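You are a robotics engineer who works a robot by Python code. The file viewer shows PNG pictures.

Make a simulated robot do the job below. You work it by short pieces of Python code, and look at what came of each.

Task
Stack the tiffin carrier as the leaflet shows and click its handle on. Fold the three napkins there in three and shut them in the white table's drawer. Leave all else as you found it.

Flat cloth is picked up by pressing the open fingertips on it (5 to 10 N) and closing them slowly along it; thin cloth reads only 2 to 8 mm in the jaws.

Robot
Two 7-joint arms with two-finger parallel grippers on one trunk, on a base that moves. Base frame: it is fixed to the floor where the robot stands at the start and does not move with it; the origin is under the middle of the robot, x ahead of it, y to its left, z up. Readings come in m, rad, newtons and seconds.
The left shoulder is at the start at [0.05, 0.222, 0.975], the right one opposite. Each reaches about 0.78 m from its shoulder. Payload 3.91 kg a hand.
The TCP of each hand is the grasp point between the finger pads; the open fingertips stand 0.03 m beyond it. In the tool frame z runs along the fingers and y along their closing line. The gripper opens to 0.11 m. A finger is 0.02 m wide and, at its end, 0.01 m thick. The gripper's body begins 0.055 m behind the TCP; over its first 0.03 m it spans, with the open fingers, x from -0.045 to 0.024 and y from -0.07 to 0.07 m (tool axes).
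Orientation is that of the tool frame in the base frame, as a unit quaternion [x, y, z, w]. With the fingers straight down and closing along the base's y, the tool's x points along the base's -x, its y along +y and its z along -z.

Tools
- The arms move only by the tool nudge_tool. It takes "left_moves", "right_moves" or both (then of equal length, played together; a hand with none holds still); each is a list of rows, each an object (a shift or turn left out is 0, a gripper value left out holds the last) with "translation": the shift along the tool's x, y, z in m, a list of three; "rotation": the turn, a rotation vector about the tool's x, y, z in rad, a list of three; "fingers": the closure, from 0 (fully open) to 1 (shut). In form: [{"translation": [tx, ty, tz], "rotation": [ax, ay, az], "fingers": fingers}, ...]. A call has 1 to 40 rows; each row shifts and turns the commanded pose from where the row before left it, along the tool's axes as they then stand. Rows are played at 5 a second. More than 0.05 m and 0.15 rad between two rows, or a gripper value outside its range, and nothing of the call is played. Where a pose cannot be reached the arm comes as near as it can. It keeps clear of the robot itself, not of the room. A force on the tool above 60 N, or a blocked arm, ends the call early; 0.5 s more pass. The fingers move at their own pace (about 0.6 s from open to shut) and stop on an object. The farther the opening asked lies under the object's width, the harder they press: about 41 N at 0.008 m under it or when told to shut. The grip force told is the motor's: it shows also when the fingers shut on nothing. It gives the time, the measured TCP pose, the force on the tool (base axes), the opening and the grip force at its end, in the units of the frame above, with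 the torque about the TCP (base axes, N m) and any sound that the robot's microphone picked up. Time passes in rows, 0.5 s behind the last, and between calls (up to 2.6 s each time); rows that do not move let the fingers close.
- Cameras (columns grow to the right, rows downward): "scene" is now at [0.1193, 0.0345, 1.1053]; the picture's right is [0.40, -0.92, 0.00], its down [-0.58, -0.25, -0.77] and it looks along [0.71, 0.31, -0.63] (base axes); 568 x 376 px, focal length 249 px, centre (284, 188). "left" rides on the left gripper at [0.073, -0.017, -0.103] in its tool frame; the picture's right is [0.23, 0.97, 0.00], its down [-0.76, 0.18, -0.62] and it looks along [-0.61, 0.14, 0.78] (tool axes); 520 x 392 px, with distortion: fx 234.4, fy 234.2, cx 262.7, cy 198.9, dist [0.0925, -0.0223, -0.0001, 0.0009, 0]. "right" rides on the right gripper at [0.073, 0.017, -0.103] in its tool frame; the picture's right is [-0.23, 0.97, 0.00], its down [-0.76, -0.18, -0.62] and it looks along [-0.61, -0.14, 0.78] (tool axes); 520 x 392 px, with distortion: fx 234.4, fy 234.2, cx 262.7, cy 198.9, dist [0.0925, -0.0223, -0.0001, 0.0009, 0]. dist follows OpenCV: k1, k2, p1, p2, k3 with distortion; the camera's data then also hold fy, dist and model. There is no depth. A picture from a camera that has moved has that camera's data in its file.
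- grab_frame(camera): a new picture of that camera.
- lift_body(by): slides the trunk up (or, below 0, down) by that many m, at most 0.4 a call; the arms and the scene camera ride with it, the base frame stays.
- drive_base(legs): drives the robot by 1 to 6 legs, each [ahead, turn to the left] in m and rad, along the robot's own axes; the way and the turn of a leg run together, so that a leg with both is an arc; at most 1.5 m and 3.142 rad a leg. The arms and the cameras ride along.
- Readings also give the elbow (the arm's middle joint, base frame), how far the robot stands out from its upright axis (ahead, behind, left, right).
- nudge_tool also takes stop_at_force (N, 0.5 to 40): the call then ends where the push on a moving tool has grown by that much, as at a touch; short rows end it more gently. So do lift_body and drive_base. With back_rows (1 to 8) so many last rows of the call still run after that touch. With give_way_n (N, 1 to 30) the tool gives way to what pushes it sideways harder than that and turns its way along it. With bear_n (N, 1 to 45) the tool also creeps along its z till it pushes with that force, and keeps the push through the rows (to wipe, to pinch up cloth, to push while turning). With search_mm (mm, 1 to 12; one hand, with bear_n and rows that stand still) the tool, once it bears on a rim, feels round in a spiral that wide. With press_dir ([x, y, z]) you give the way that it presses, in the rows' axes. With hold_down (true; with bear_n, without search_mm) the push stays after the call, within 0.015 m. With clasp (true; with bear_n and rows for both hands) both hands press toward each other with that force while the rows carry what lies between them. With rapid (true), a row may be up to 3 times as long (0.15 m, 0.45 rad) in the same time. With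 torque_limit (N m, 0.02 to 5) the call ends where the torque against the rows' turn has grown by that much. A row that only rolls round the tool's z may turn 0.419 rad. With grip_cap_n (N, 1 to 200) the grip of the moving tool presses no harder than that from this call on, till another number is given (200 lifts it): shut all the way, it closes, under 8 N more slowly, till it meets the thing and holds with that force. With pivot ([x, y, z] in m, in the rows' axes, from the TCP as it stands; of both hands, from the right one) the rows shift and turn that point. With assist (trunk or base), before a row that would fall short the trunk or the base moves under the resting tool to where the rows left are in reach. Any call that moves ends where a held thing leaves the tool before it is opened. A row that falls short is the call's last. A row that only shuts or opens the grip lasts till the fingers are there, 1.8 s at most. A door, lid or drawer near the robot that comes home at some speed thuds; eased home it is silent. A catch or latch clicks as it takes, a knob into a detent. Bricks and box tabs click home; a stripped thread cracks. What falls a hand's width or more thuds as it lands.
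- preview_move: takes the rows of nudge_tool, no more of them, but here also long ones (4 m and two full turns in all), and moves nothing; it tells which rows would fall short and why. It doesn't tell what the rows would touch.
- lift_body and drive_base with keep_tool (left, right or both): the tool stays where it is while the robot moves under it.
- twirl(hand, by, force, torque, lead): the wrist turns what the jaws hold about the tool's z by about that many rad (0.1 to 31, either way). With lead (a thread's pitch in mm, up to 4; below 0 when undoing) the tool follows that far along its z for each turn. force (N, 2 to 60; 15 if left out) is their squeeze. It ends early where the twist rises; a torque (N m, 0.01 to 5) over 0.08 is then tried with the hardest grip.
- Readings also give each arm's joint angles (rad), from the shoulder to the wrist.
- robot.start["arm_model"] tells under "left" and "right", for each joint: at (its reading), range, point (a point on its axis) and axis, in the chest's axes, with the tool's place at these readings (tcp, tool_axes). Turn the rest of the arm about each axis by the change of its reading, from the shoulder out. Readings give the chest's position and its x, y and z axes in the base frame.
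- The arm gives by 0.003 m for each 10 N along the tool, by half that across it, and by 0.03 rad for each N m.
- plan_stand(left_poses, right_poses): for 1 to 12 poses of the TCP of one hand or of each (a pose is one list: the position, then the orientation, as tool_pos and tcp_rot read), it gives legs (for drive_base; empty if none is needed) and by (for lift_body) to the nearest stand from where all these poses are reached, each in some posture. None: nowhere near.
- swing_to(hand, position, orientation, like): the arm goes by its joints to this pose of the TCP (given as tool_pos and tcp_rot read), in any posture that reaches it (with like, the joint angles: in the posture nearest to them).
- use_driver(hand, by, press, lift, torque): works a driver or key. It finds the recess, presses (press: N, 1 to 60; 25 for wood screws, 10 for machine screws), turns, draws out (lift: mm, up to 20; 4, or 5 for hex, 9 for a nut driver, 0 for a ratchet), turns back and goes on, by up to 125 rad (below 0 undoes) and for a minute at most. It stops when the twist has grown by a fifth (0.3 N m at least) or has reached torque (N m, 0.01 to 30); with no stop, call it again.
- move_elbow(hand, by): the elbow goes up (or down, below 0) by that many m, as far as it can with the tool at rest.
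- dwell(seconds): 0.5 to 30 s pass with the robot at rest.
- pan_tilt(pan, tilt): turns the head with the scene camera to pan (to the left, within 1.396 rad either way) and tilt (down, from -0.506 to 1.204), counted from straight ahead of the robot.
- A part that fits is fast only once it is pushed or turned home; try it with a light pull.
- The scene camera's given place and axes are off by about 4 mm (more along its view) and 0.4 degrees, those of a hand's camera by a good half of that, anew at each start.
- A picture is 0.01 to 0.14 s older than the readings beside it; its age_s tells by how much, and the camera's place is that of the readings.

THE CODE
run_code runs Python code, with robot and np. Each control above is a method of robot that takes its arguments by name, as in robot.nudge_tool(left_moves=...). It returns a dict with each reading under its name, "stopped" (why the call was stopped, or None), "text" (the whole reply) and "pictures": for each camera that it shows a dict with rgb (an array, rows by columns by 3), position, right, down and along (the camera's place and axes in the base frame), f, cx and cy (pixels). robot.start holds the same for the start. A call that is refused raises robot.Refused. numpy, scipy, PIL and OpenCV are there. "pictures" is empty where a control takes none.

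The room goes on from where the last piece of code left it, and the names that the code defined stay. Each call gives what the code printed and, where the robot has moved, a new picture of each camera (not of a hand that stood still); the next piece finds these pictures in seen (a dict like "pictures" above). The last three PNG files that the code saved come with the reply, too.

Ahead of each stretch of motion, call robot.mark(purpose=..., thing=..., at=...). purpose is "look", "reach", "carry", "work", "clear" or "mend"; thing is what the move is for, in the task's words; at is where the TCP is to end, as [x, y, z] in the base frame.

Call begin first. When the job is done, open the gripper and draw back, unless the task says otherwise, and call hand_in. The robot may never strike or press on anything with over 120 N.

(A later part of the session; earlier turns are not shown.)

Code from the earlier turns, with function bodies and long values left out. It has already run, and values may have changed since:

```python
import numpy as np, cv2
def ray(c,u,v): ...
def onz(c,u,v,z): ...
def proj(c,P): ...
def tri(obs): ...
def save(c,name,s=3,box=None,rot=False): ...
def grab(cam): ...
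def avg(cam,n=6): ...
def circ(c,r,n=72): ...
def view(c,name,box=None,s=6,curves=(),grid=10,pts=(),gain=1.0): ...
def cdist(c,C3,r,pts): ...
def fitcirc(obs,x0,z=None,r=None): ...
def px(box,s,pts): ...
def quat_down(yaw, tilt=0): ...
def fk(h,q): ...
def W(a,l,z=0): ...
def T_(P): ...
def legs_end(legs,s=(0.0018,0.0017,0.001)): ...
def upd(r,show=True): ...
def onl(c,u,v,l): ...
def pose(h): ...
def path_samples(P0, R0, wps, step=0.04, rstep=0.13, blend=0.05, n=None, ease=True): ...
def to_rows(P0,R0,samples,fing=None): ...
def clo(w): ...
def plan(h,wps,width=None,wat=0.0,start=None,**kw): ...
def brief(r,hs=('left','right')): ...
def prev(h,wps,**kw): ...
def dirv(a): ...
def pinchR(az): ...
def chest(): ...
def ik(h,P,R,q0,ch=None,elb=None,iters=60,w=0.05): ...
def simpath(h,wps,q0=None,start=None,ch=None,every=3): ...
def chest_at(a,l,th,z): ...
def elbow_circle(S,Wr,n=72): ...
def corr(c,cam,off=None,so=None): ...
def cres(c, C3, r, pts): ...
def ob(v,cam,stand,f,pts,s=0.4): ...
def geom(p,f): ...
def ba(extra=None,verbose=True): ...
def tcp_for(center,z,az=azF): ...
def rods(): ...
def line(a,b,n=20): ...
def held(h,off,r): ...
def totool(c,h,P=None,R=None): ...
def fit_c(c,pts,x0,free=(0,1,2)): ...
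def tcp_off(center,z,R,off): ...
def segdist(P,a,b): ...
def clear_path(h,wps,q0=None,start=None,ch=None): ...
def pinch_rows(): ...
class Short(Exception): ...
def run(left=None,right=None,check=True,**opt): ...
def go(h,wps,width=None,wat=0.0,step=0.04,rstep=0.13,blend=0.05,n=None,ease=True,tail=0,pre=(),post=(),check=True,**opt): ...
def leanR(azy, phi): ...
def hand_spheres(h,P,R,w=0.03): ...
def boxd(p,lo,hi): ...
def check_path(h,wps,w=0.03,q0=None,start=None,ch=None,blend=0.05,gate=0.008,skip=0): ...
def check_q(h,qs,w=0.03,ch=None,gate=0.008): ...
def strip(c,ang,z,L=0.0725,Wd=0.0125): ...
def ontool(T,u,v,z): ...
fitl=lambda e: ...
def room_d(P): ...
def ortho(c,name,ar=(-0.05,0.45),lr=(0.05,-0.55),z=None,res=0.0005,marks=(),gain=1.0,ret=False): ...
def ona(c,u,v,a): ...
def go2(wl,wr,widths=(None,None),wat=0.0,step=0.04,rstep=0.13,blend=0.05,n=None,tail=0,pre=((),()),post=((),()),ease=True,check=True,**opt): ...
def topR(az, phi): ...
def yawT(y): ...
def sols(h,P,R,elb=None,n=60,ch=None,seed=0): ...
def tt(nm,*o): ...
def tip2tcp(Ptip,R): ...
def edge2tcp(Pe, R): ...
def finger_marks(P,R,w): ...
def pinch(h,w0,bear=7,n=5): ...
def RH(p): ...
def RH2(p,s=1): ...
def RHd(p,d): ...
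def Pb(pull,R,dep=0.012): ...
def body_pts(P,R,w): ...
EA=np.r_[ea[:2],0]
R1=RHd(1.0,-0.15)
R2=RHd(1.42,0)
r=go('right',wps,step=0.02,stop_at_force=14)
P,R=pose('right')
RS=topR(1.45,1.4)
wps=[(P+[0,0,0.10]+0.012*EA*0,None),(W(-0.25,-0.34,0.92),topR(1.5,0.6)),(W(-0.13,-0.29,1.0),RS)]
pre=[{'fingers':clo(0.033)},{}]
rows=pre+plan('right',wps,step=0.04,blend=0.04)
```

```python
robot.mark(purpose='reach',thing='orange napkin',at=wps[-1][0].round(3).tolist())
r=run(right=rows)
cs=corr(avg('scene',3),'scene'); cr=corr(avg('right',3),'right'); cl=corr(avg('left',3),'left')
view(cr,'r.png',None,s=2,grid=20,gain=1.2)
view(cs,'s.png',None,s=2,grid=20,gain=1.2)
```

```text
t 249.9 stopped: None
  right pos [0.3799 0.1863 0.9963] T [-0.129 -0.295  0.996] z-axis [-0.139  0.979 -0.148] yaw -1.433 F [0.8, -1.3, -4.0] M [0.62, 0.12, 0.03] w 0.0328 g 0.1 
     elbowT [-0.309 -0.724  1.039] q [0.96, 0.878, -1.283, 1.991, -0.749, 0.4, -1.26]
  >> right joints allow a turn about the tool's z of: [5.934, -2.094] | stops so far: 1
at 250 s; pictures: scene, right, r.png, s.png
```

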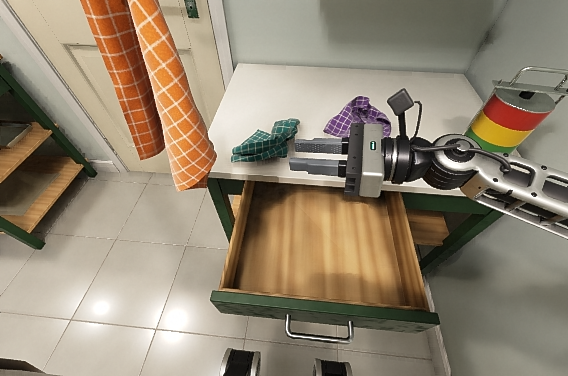

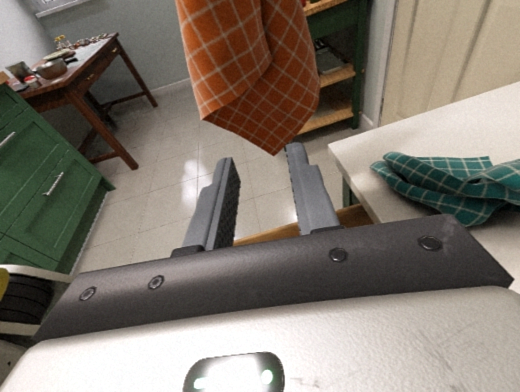

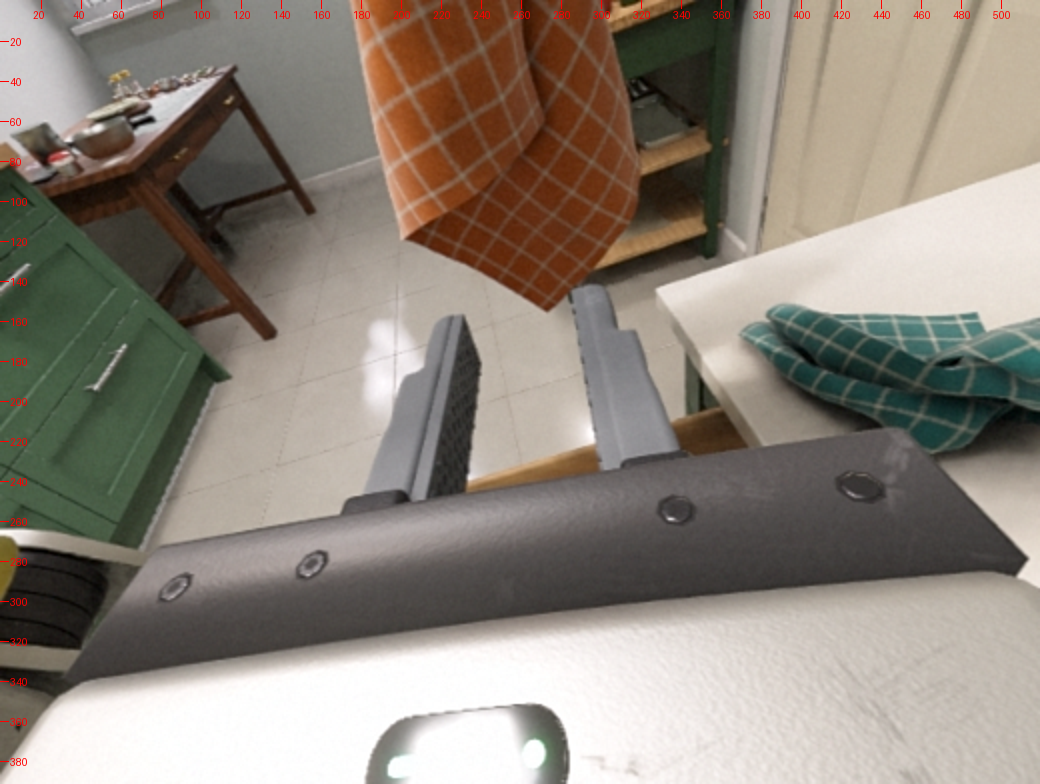

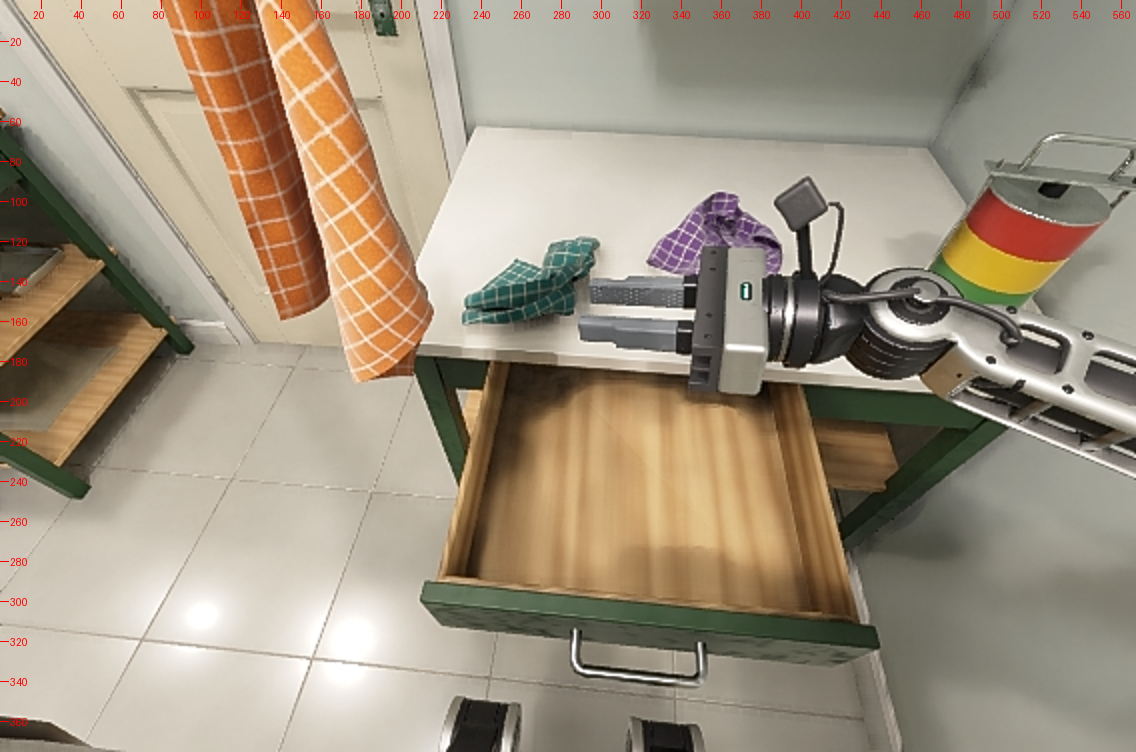

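```python
cs=corr(avg('scene',6),'scene'); cr=corr(avg('right',6),'right'); cl=corr(avg('left',6),'left')
view(cr,'r.png',(170,0,330,165),s=6,grid=10,gain=1.6)
view(cs,'s.png',(200,165,450,350),s=4.5,grid=10,gain=1.2)
view(cl,'l.png',None,s=2,grid=20,gain=1.2)
```

```text
at 250 s; pictures: r.png, s.png, l.png
```

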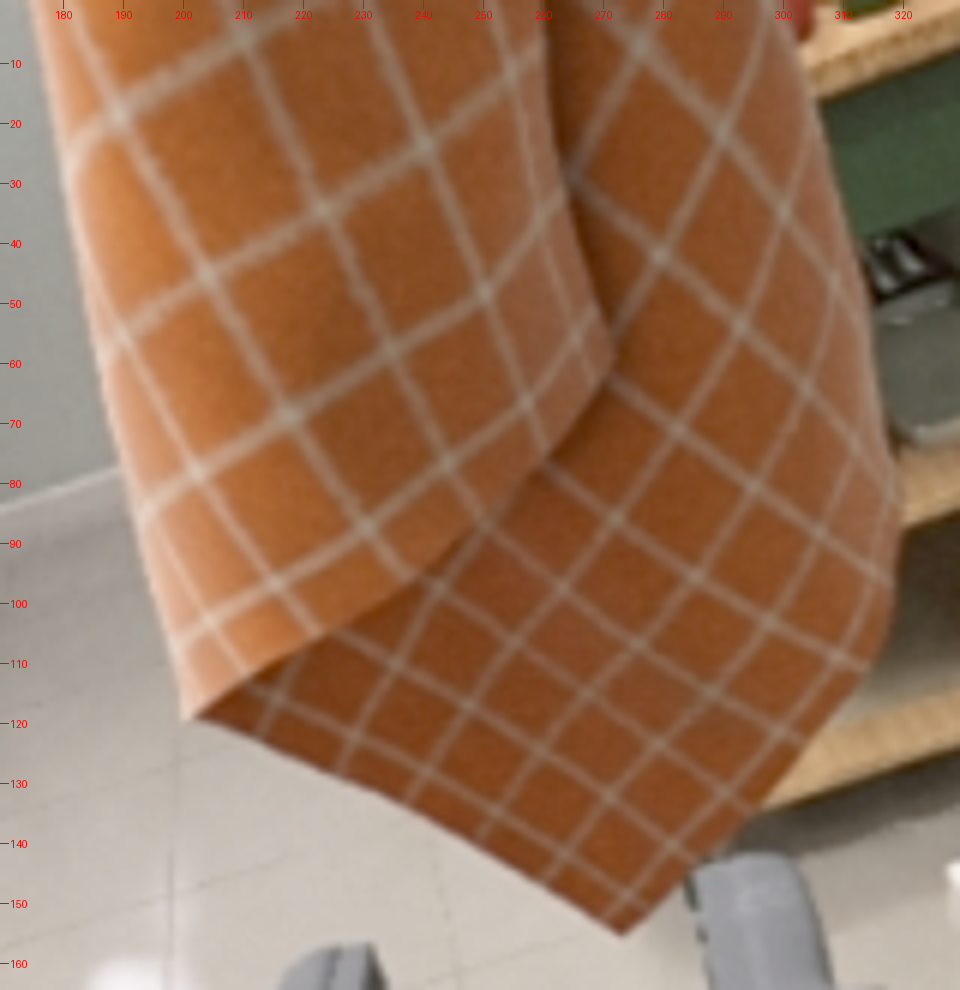

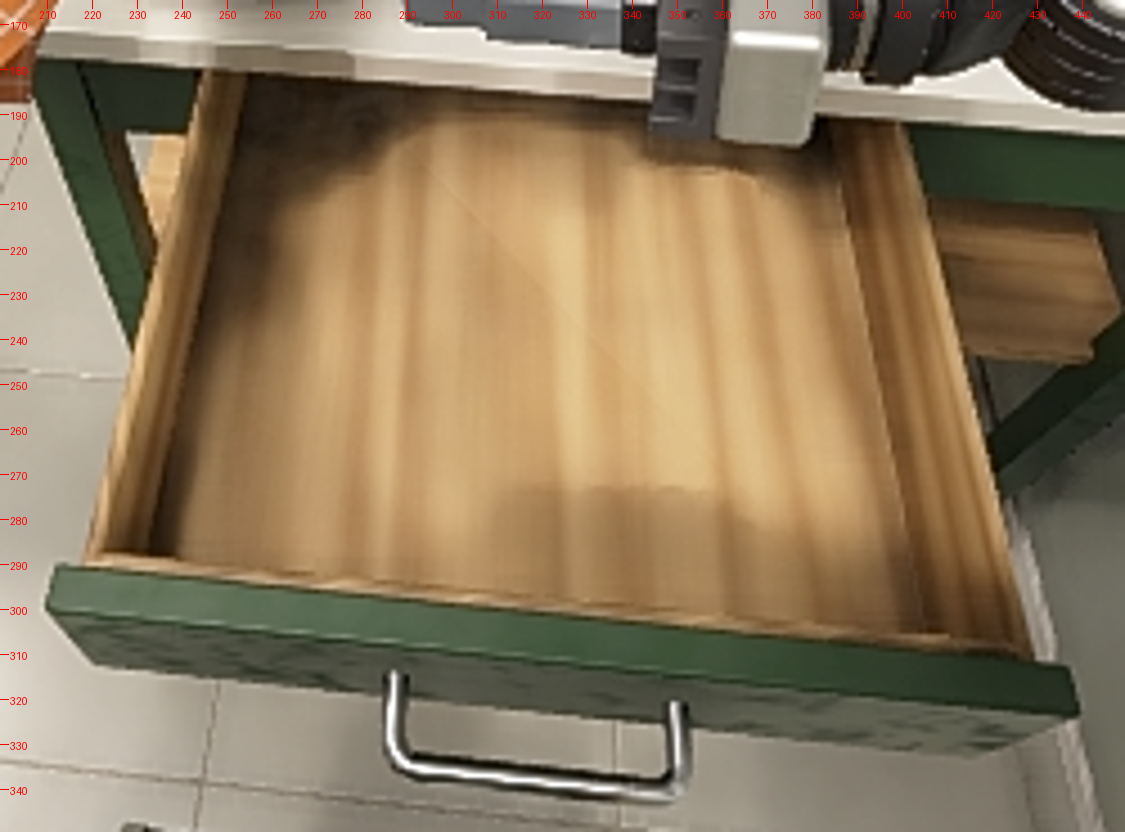

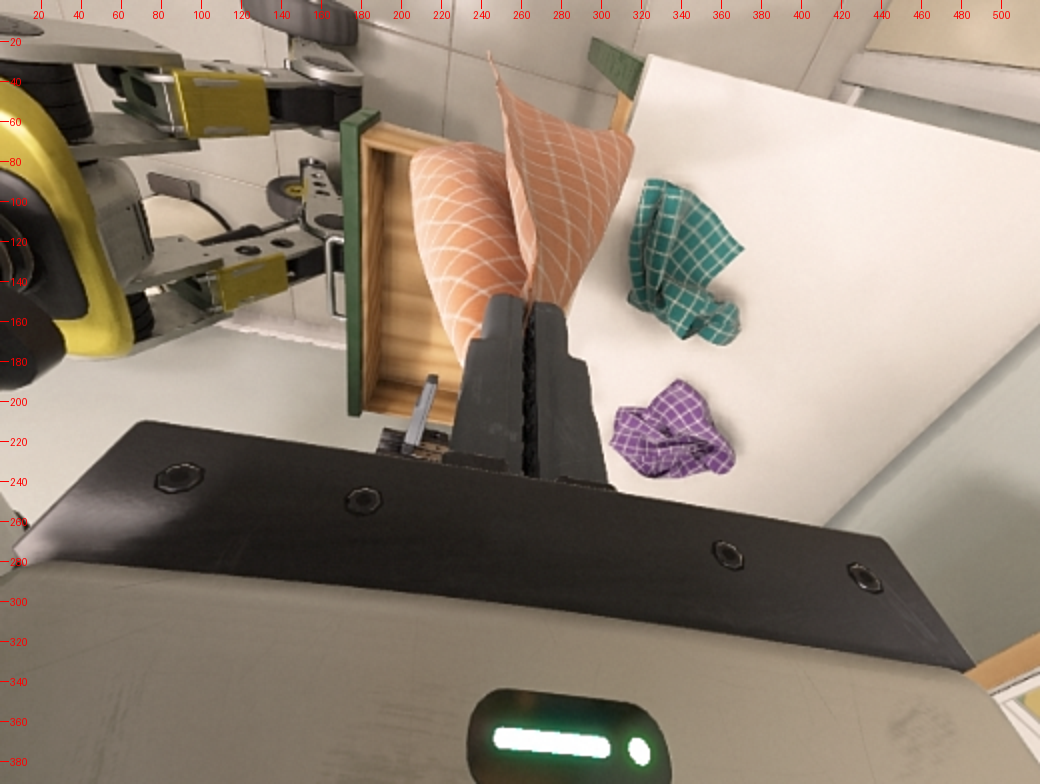

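```python
view(cs,'s.png',(140,80,240,200),s=8,grid=10,gain=1.2)
view(cl,'l.png',(165,45,245,220),s=6,grid=10,gain=1.2)
tt('lowest',(cs,206.5,187),(cr,273,155.5))
tt('fold low',(cs,177.5,190),(cr,201,119))
tt('C1',(cs,215.5,158),(cr,271.5,59))
tt('front top L',(cs,209.5,299),(cl,170,59.5)); tt('front top L2',(cs,212,290),(cl,179,57))
tt('front top R',(cs,439,323.5),(cl,173.5,206.5))
```

```text
lowest [-0.1106 -0.092   0.8648] [[-0.1, -0.1], [-0.1, 0.2]]
fold low [-0.1872 -0.0892  0.9515] [[0.1, 0.3], [0.1, -0.4]]
C1 [-0.1065 -0.133   0.9841] [[-1.7, -15.2], [-11.6, 26.7]]
front top L [-0.2983 -0.1247  0.7524] [[-0.7, 0.6], [0.6, 0.7]]
front top L2 [-0.2804 -0.1195  0.7412] [[-1.9, 1.4], [1.5, 2.0]]
front top R [-0.2973 -0.5568  0.7547] [[-0.1, 0.1], [0.0, 0.1]]
at 250 s; pictures: s.png, l.png
```

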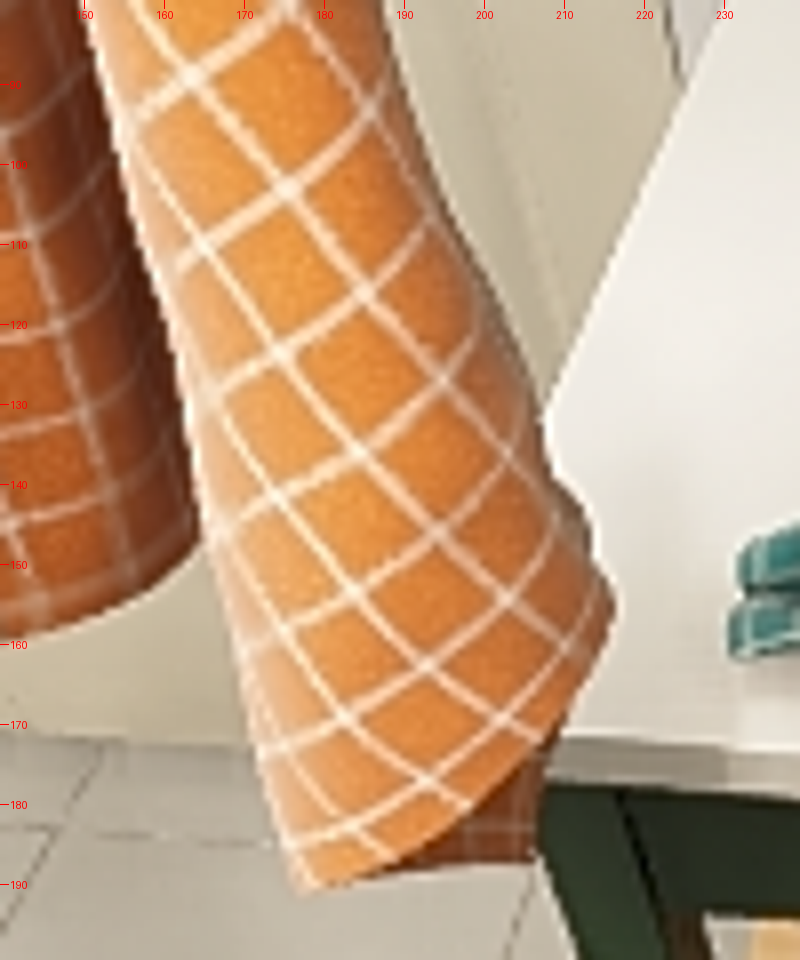

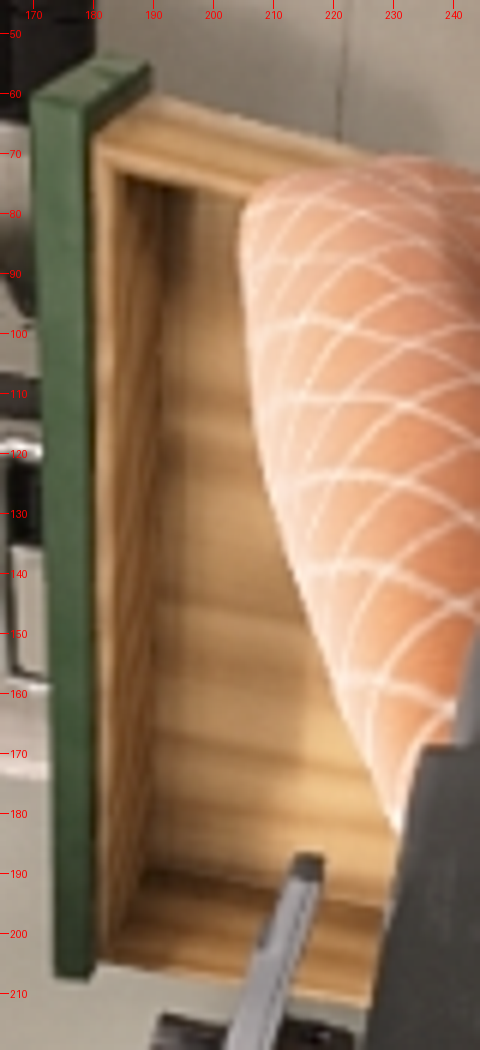

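```python
S=[(183,182.5),(193,177),(202,169.5),(210.5,160.5)]
Rr=[(204,104),(215.5,97),(231,87.5),(244.5,77),(257.5,67),(266,56)]
for s_ in S:
    for r_ in Rr:
        P,e=tri([(cs,*s_),(cr,*r_)])
        if np.abs(np.concatenate(e)).max()<3.5: print(s_,r_,T_(P).round(4),[x.tolist() for x in e])
# drawer
for nm,(u,v) in dict(inTL=(223,287.5),inTR=(424,309.5),inBL=(246.5,180.5),inBR=(396,191.5)).items(): print(nm,T_(onz(cs,u,v,0.74)).round(3))
for nm,(u,v) in dict(inTL=(183.5,72),floorL=(191.5,76),floorR=(189,190),topR=(183,204.5)).items(): print(nm,T_(ona(cl,u,v,-0.272)).round(3))
for z in (0.645,0.655,0.665):
    print(z,[T_(onz(cs,u,v,z)).round(3).tolist() for u,v in [(254.5,181),(232.5,288),(383,195),(405.5,304)]])
```

```text
(193, 177) (204, 104) [-0.1731 -0.1154  0.975 ] [[-0.7, -1.8], [-0.7, 2.7]]
(202, 169.5) (204, 104) [-0.1679 -0.1317  0.9841] [[0.1, 0.1], [0.0, -0.2]]
(210.5, 160.5) (215.5, 97) [-0.1529 -0.1419  0.9904] [[-0.1, -0.3], [-0.1, 0.5]]
inTL [-0.27  -0.143  0.74 ]
inTR [-0.272 -0.543  0.74 ]
inBL [ 0.016 -0.136  0.74 ]
inBR [ 0.019 -0.54   0.74 ]
inTL [-0.844 -0.441  0.749]
floorL [-0.851 -0.465  0.668]
floorR [-0.953 -0.843  0.652]
topR [-0.953 -0.844  0.735]
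0.645 [[0.094, -0.137, 0.645], [-0.243, -0.141, 0.645], [0.078, -0.544, 0.645], [-0.238, -0.55, 0.645]]
0.655 [[0.086, -0.139, 0.655], [-0.246, -0.144, 0.655], [0.071, -0.54, 0.655], [-0.241, -0.546, 0.655]]
0.665 [[0.077, -0.141, 0.665], [-0.249, -0.146, 0.665], [0.063, -0.535, 0.665], [-0.244, -0.541, 0.665]]
at 250 s; pictures: none, as the robot has not moved
```

```python
def step_on_ray(c,u,v,P,d):
    o=np.array(c['position']); r_=ray(c,u,v); r_=r_[1] if isinstance(r_,tuple) else r_; r_=r_/np.linalg.norm(r_)
    t=(P-o)@r_; h=np.linalg.norm(P-o-t*r_)
    if h>d: return [o+t*r_],h
    s=np.sqrt(d*d-h*h); return [o+(t-s)*r_,o+(t+s)*r_],h
P=W(-0.1529,-0.1419,0.9904)
for (u,v),d in [((231,87.5),0.0195),((244.5,77),0.0195),((257.5,67),0.0195),((266,56),0.0195),((269,52),0.01)]:
    c_,h=step_on_ray(cr,u,v,P,d); print([T_(x).round(3).tolist() for x in c_],round(h,4),[proj(cs,x)[0].round(1).tolist() for x in c_]); P=c_[-1]
```

```text
[[-0.135, -0.146, 0.996], [-0.135, -0.133, 0.992]] 0.0184 [[215.3, 149.6], [208.1, 151.4]]
[[-0.119, -0.141, 0.999], [-0.119, -0.123, 0.993]] 0.0168 [[214.7, 141.3], [204.3, 143.4]]
[[-0.104, -0.133, 1.001], [-0.103, -0.112, 0.994]] 0.0161 [[211.7, 134.1], [200.6, 135.9]]
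[[-0.093, -0.125, 1.005], [-0.09, -0.097, 0.997]] 0.013 [[208.4, 127.5], [194.0, 129.2]]
[[-0.087, -0.105, 1.002], [-0.085, -0.088, 0.997]] 0.0047 [[198.5, 126.1], [190.0, 127.0]]
at 250 s; pictures: none, as the robot has not moved
```

```python
RLAY=yawT(-np.pi/2)
wl=[(W(-0.07,-0.125,1.25),yawT(-np.pi/2-1.85))]
simpath('left',wl,every=4)
robot.mark(purpose='work',thing='orange napkin',at=wl[0][0].round(3).tolist())
r=go('left',wl,rstep=0.12,tail=4)
cs=corr(grab('scene'),'scene'); cr=corr(grab('right'),'right'); cl=corr(grab('left'),'left')
view(cr,'r.png',(150,0,350,180),s=5,grid=10,gain=1.5)
view(cs,'s.png',(120,0,320,210),s=5,grid=10,gain=1.2)
```

```text
[-0.104 -0.058  1.252] elb [-0.315  0.107  1.333] [ 2.42  0.67 -1.89  1.39  2.18 -1.92 -0.9 ] 0.0
[-0.097 -0.073  1.251] elb [-0.301  0.097  1.329] [ 2.37  0.63 -1.82  1.36  2.16 -1.93 -1.26] 0.0
[-0.089 -0.087  1.251] elb [-0.289  0.086  1.325] [ 2.32  0.59 -1.76  1.32  2.13 -1.95 -1.62] 0.0
[-0.082 -0.102  1.251] elb [-0.277  0.075  1.321] [ 2.27  0.55 -1.7   1.28  2.1  -1.96 -1.99] 0.0
[-0.075 -0.116  1.25 ] elb [-0.266  0.062  1.317] [ 2.23  0.5  -1.64  1.24  2.06 -1.98 -2.36] 0.0
[-0.07  -0.125  1.25 ] elb [-0.259  0.053  1.315] [ 2.21  0.47 -1.62  1.21  2.04 -1.99 -2.6 ] 0.0
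t 254.1 stopped: None
  left pos [0.393  0.366  1.2499] T [-0.069 -0.125  1.25 ] z-axis [-0.004 -0.004 -1.   ] yaw -3.154 F [-1.2, 0.8, 0.4] M [-0.07, 0.02, 0.11] w 0.002 g 41.1 
     elbowT [-0.266  0.051  1.324] q [2.255, 0.461, -1.703, 1.197, 2.096, -1.951, -2.621]
  >> left joints allow a turn about the tool's z of: [0.349, -5.934] | stops so far: 1
at 254 s; pictures: scene, left, r.png, s.png
```

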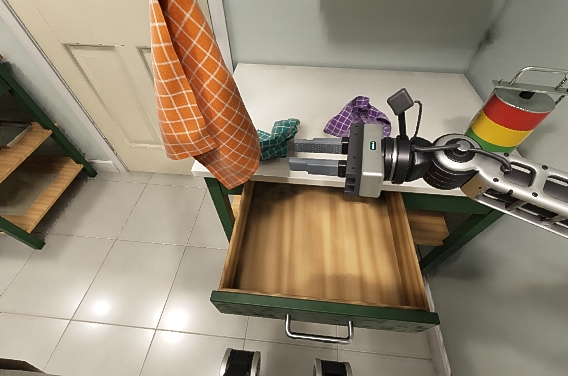

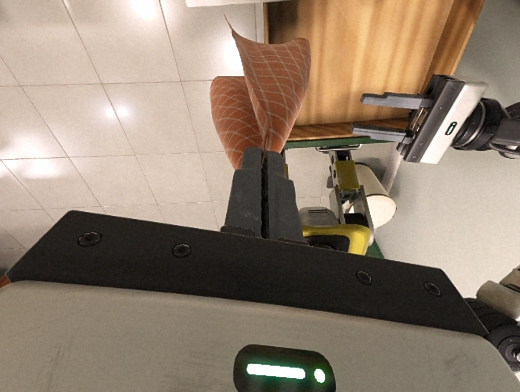

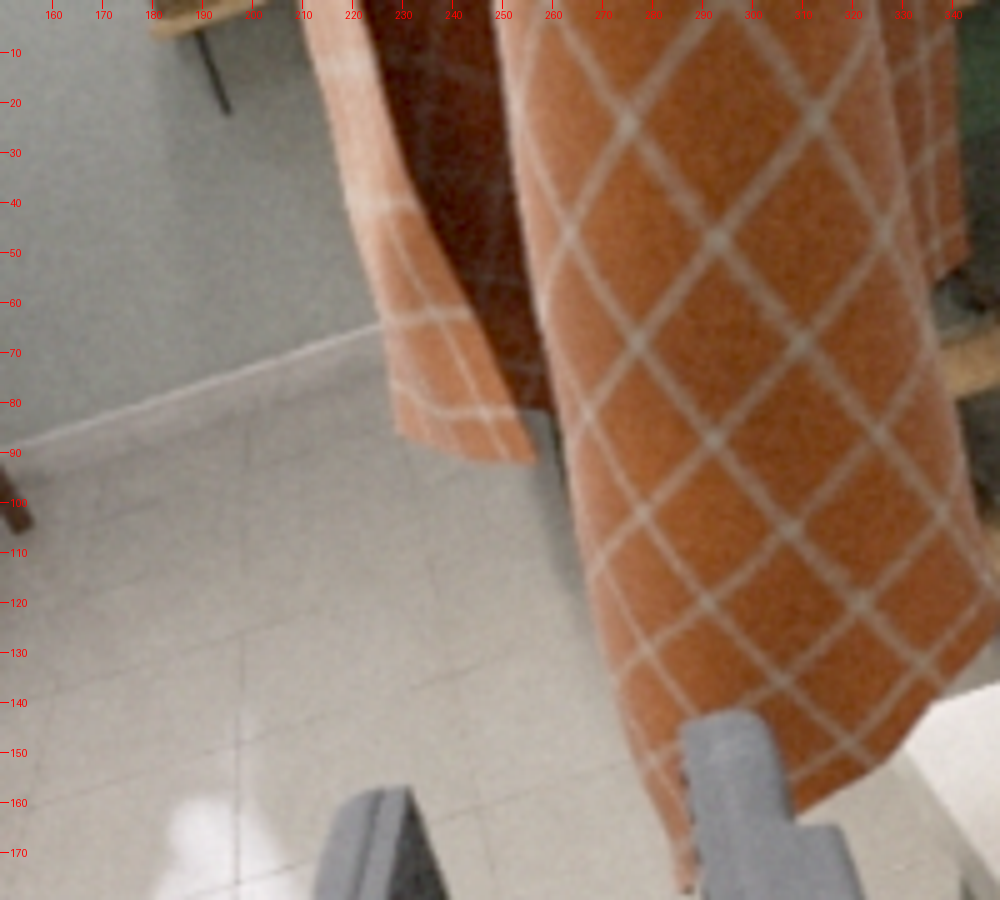

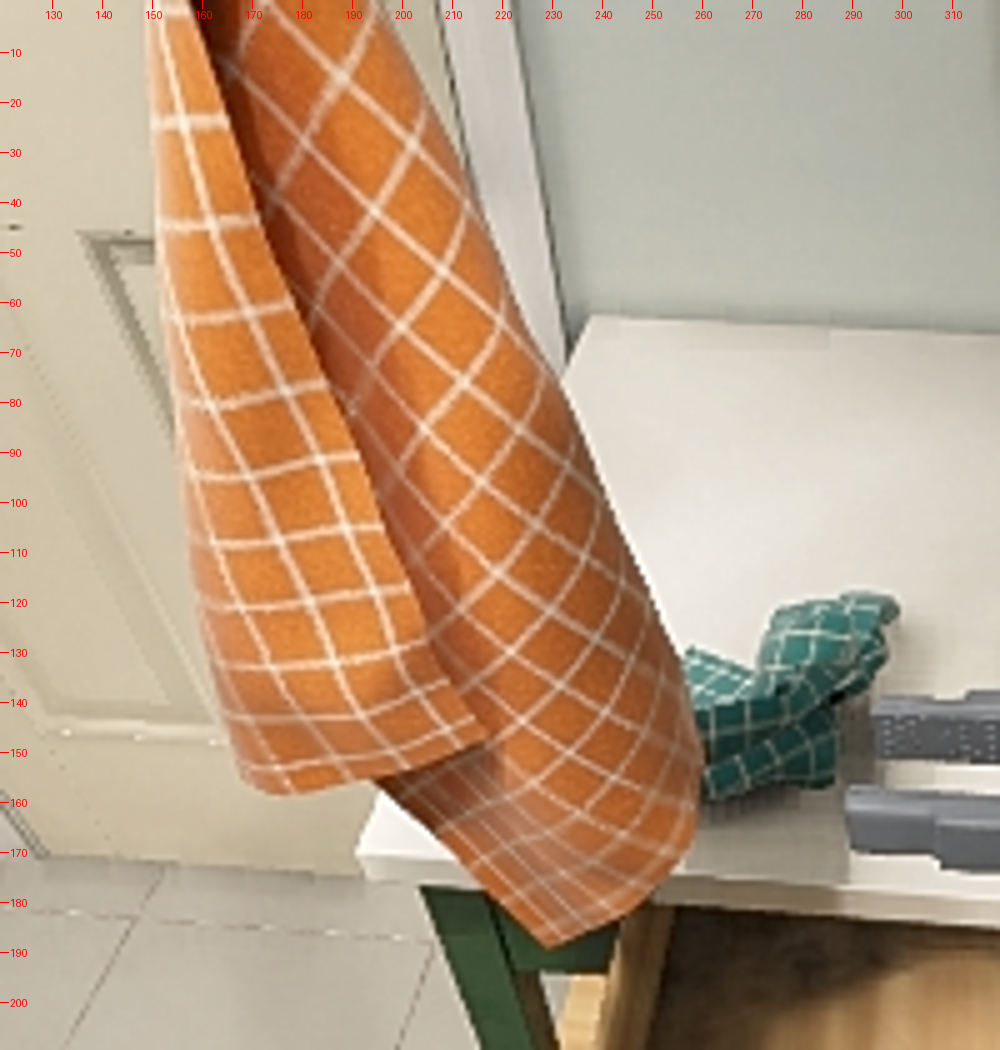

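```python
cs=corr(avg('scene',3),'scene'); cr=corr(avg('right',3),'right')
view(cr,'r.png',(200,0,300,110),s=8,grid=10,gain=1.5)
view(cs,'s.png',(150,70,250,170),s=8,grid=10,gain=1.2)
```

```text
at 256 s; pictures: r.png, s.png
```

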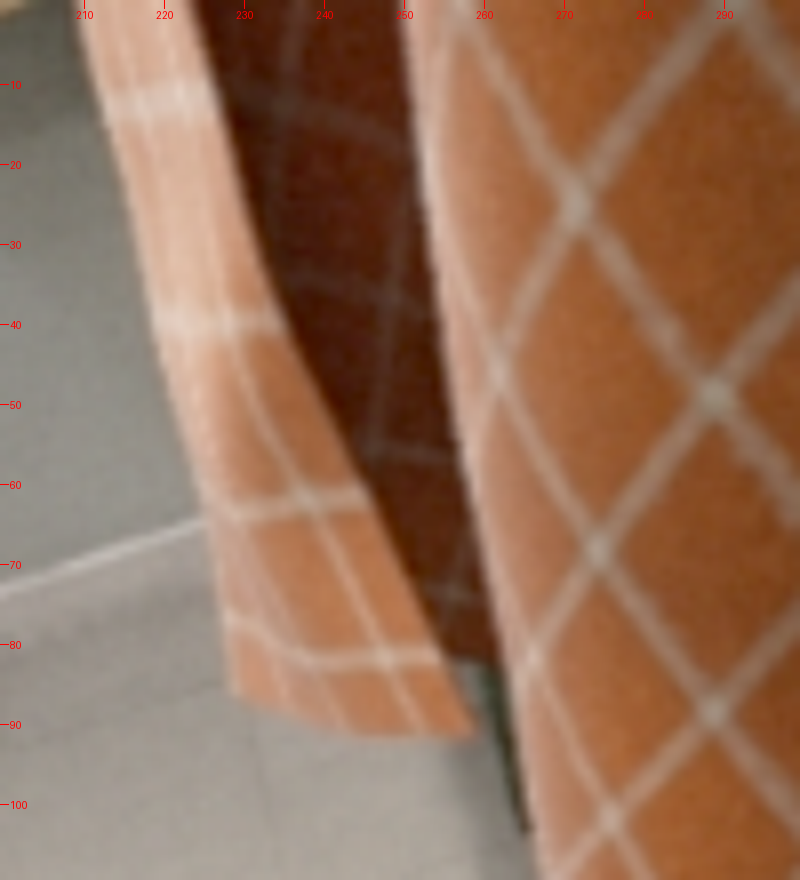

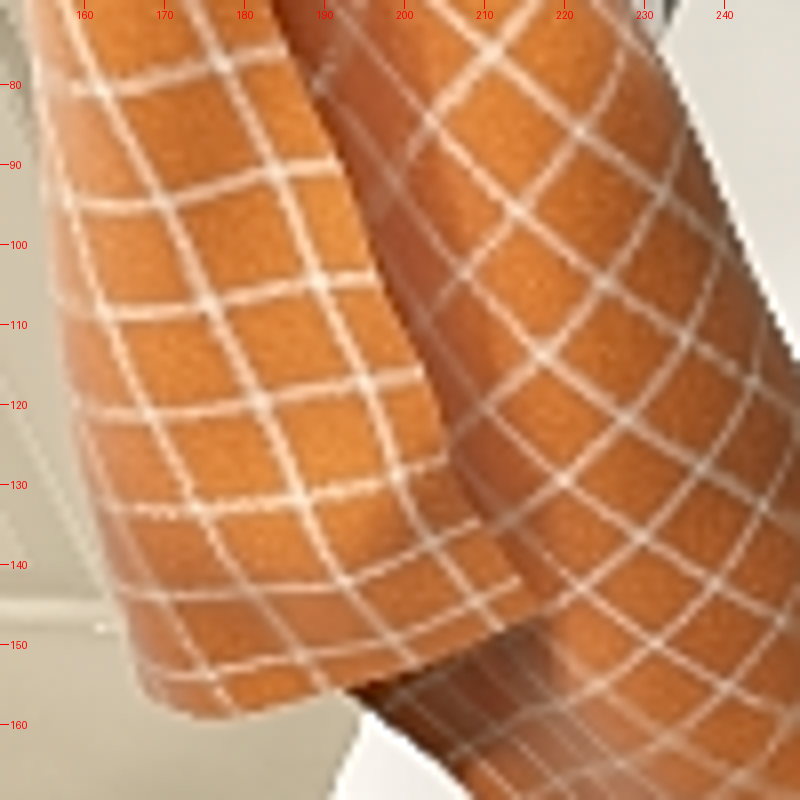

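```python
tt('C1',(cs,217.5,146),(cr,258.7,91))
tt('e1',(cs,214.3,142),(cr,254.5,81.5))
tt('e2',(cs,209.5,134.5),(cr,245.3,61))
tt('e3',(cs,205,127),(cr,235,39.5))
tt('e4',(cs,202,116),(cr,226,12))
tt('g11',(cs,209.3,145),(cr,247.5,81.5))
tt('g12',(cs,203.3,137.5),(cr,238,62))
tt('g13',(cs,199,129),(cr,229,40))
tt('g21',(cs,199,149.5),(cr,238.5,82))
tt('g22',(cs,192.3,142.3),(cr,229,63.5))
for s_ in [(220,129.5),(229.5,136.5),(228,122),(217.5,114),(222,143),(231.3,150),(239,142.5),(237,128),(225,105),(235.5,112)]:
    for r_ in [(262,46),(274,68.5),(266,82),(275.7,102),(288.5,88.5),(288.7,49),(271.5,25)]:
        P,e=tri([(cs,*s_),(cr,*r_)])
        if np.abs(np.concatenate(e)).max()<1.5: print(s_,r_,T_(P).round(4),[x.tolist() for x in e])
```

```text
C1 [-0.1101 -0.1395  0.9814] [[-0.1, -0.4], [-0.2, 0.7]]
e1 [-0.1114 -0.1365  0.9906] [[-0.0, -0.1], [-0.1, 0.2]]
e2 [-0.115  -0.1338  1.0091] [[-0.0, -0.2], [-0.1, 0.4]]
e3 [-0.1188 -0.1322  1.0268] [[-0.1, -0.3], [-0.1, 0.6]]
e4 [-0.1196 -0.133   1.0466] [[-0.0, -0.0], [-0.0, 0.0]]
g11 [-0.1183 -0.1298  0.9899] [[-0.1, -0.3], [-0.2, 0.6]]
g12 [-0.1218 -0.1256  1.008 ] [[-0.0, -0.2], [-0.1, 0.3]]
g13 [-0.1241 -0.1244  1.0264] [[-0.0, -0.2], [-0.1, 0.4]]
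g21 [-0.1275 -0.1147  0.987 ] [[-0.1, -0.3], [-0.1, 0.4]]
g22 [-0.1311 -0.1101  1.0049] [[-0.0, -0.2], [-0.1, 0.3]]
(220, 129.5) (274, 68.5) [-0.0902 -0.1424  0.9987] [[0.1, 0.4], [0.3, -0.9]]
(229.5, 136.5) (266, 82) [-0.1023 -0.1609  0.9962] [[0.0, 0.1], [0.0, -0.1]]
(229.5, 136.5) (288.5, 88.5) [-0.0822 -0.1531  0.9799] [[-0.1, -0.5], [-0.3, 0.9]]
(228, 122) (262, 46) [-0.0994 -0.1625  1.0236] [[-0.0, -0.2], [-0.1, 0.4]]
(239, 142.5) (275.7, 102) [-0.0989 -0.174   0.9818] [[-0.0, -0.1], [-0.1, 0.2]]
(237, 128) (274, 68.5) [-0.0946 -0.1736  1.0089] [[-0.0, -0.1], [-0.1, 0.2]]
(235.5, 112) (271.5, 25) [-0.0908 -0.1745  1.0369] [[-0.0, -0.2], [-0.2, 0.6]]
at 256 s; pictures: none, as the robot has not moved
```

```python
RG=topR(1.63,np.pi/2-0.03)
w1=tip2tcp(W(-0.133,-0.178,0.998),RG); w2=tip2tcp(W(-0.121,-0.146,0.997),RG)
check_path('right',[(w1,RG),(w2,RG)],w=0.033,blend=0.015)
robot.mark(purpose='reach',thing='orange napkin',at=tip2tcp(W(-0.12,-0.11,0.996),RG).round(3).tolist())
r=go('right',[(w1,RG),(w2,RG)],step=0.018,blend=0.015,tail=1)
cs=corr(grab('scene'),'scene'); cr=corr(grab('right'),'right')
view(cr,'r.png',(170,50,350,240),s=5,grid=10,gain=1.5)
view(cs,'s.png',(150,70,290,200),s=7,grid=10,gain=1.2)
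```

```text
{'rail_any': (0.061, 'elbow', 0)} n 8 ikerr 0.0 q [ 0.95  0.44 -1.26  1.66 -0.72  0.52 -1.39] elbow [-0.25  -0.617  0.996]
t 258.4 stopped: None
  right pos [0.3586 0.3049 0.9982] T [-0.118 -0.175  0.998] z-axis [-0.316  0.948 -0.026] yaw -1.249 F [2.0, -1.9, -4.1] M [0.49, 0.19, 0.33] w 0.0328 g 0.1 
     elbowT [-0.249 -0.616  0.996] q [0.956, 0.438, -1.262, 1.658, -0.705, 0.518, -1.403]
  >> right joints allow a turn about the tool's z of: [5.76, -1.92] | stops so far: 1
at 259 s; pictures: scene, right, r.png, s.png
```

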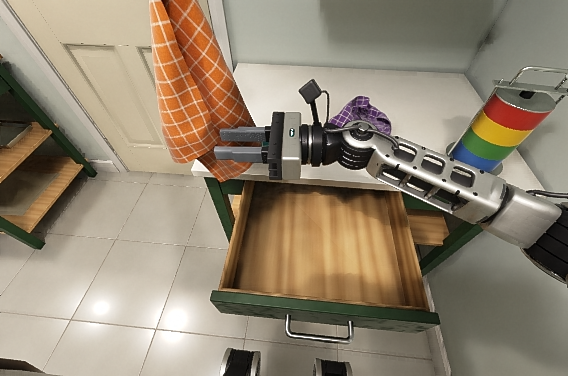

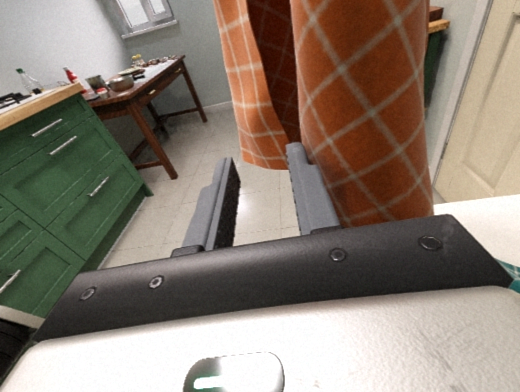

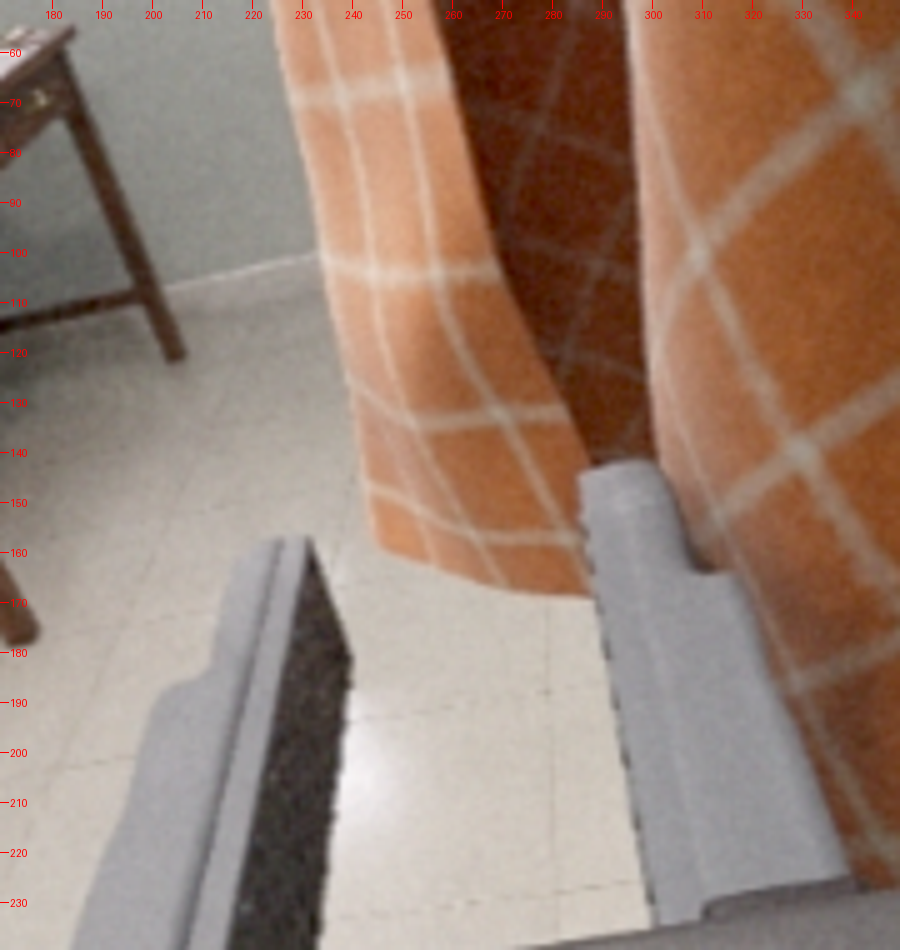

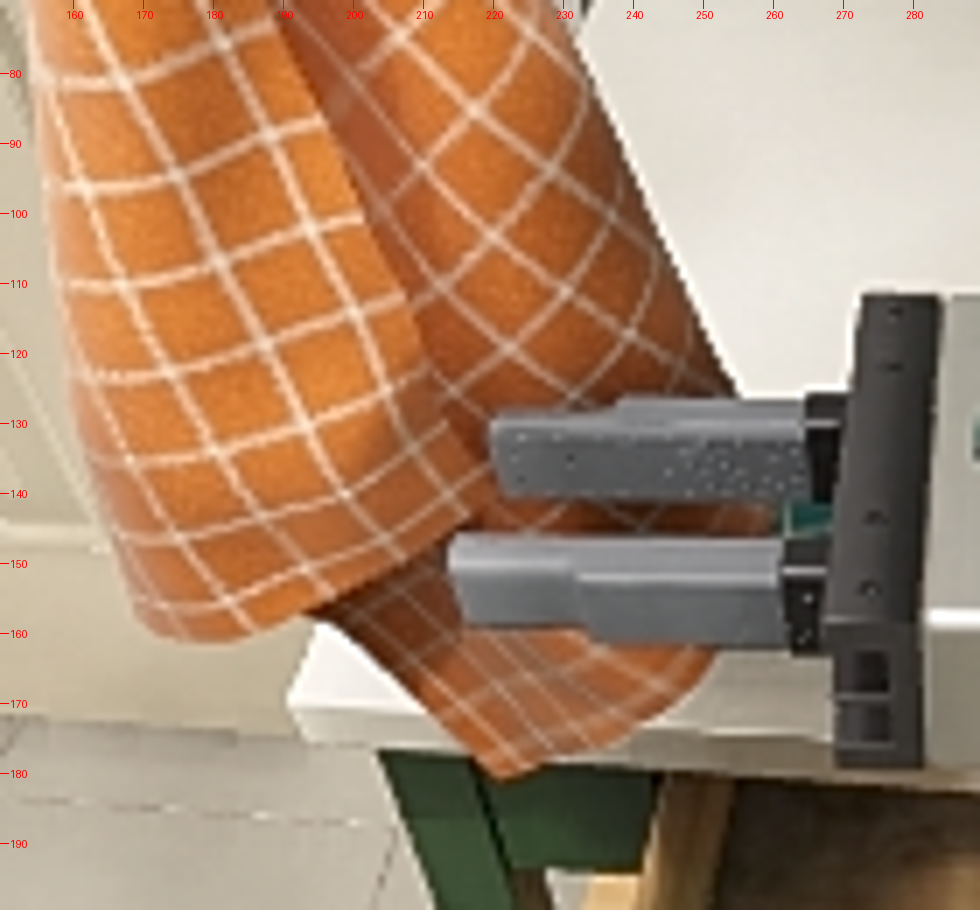

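```python
cs=corr(avg('scene',3),'scene'); cr=corr(avg('right',3),'right')
view(cr,'r.png',(210,70,330,190),s=7,grid=10,gain=1.5)
view(cs,'s.png',(170,100,250,170),s=10,grid=10,gain=1.2)
P,R=pose('right')
for nm,s_,r_ in [('e2',(213,130),(283,132)),('e3',(210,122.5),(269,104)),('g11',(212.5,141),(282.5,157)),('g21',(202.5,147),(264,156.5)),('g12',(207,133.5),(269.5,132.5))]:
    X=W(*tt(nm,(cs,*s_),(cr,*r_))); print('    tool',R.inv().apply(X-P).round(4))
```

```text
e2 [-0.1041 -0.1364  1.0092] [[-0.2, -0.4], [-0.4, 1.2]]
    tool [0.012  0.0165 0.0376]
e3 [-0.109  -0.1373  1.0277] [[-0.2, -0.5], [-0.4, 1.5]]
    tool [0.0305 0.0115 0.0365]
g11 [-0.1079 -0.132   0.9892] [[-0.3, -0.5], [-0.4, 1.2]]
    tool [-0.0079  0.0129  0.0428]
g21 [-0.122  -0.1191  0.9861] [[0.1, 0.2], [0.1, -0.4]]
    tool [-0.0107 -0.0004  0.0565]
g12 [-0.1129 -0.1291  1.008 ] [[-0.0, -0.1], [-0.1, 0.2]]
    tool [0.011  0.0081 0.0454]
at 261 s; pictures: r.png, s.png
```

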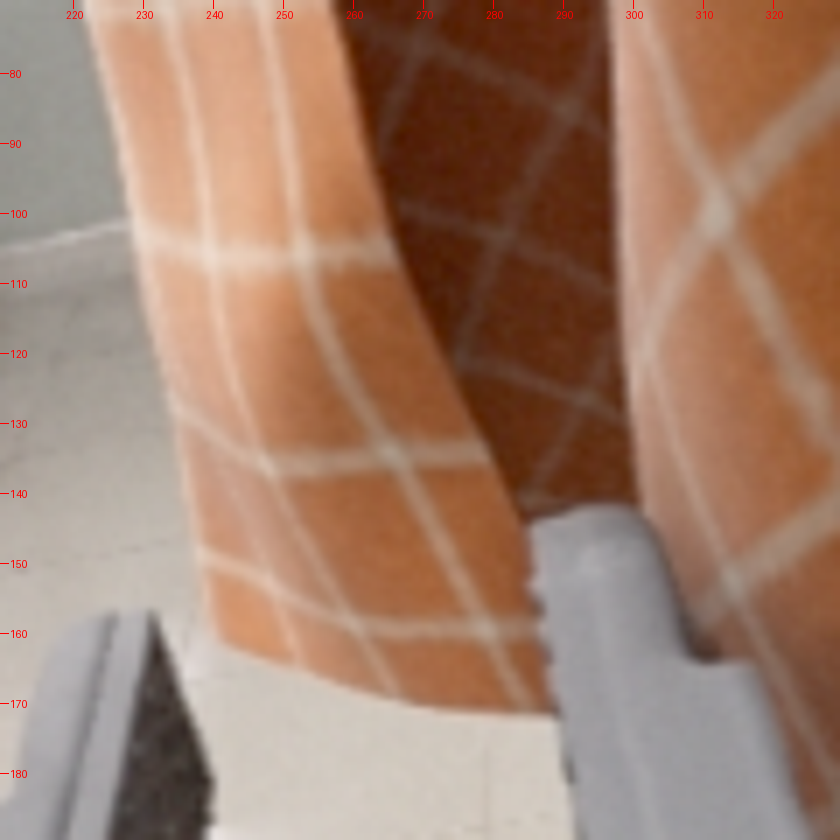

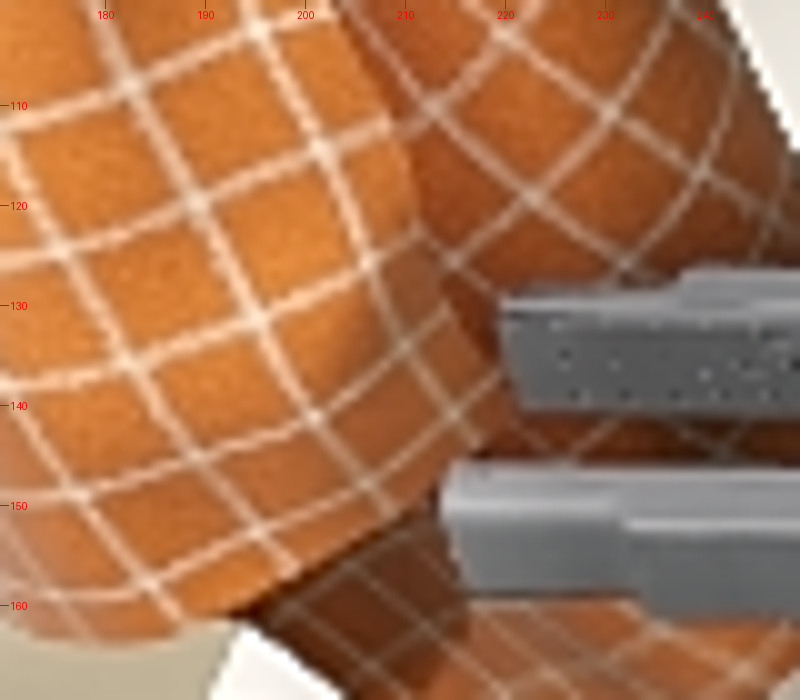

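```python
P,R=pose('right')
tp=lambda x,y,z: P+R.apply([x,y,z])
rows=to_rows(P,R,[(tp(0.012,0.001,0.0),R),(tp(0.022,0.002,0.006),R),(tp(0.02,0.002,0.02),R),(tp(0.009,0.001,0.031),R),(tp(-0.002,0.0,0.037),R)],[clo(0.046)]+[None]*4)+[{}]
r=run(right=rows)
cs=corr(grab('scene'),'scene'); cr=corr(grab('right'),'right')
view(cr,'r.png',(170,50,350,240),s=5,grid=10,gain=1.5)
view(cs,'s.png',(150,70,290,200),s=7,grid=10,gain=1.2)
```

```text
t 261.9 stopped: None
  right pos [0.3464 0.3397 0.9952] T [-0.121 -0.138  0.995] z-axis [-0.318  0.948 -0.024] yaw -1.247 F [1.4, 0.0, -4.1] M [0.55, 0.24, 0.34] w 0.0456 g 0.0 
     elbowT [-0.239 -0.586  0.993] q [0.969, 0.332, -1.293, 1.593, -0.74, 0.471, -1.388]
  >> right joints allow a turn about the tool's z of: [5.76, -1.92] | stops so far: 1
at 262 s; pictures: scene, right, r.png, s.png
```

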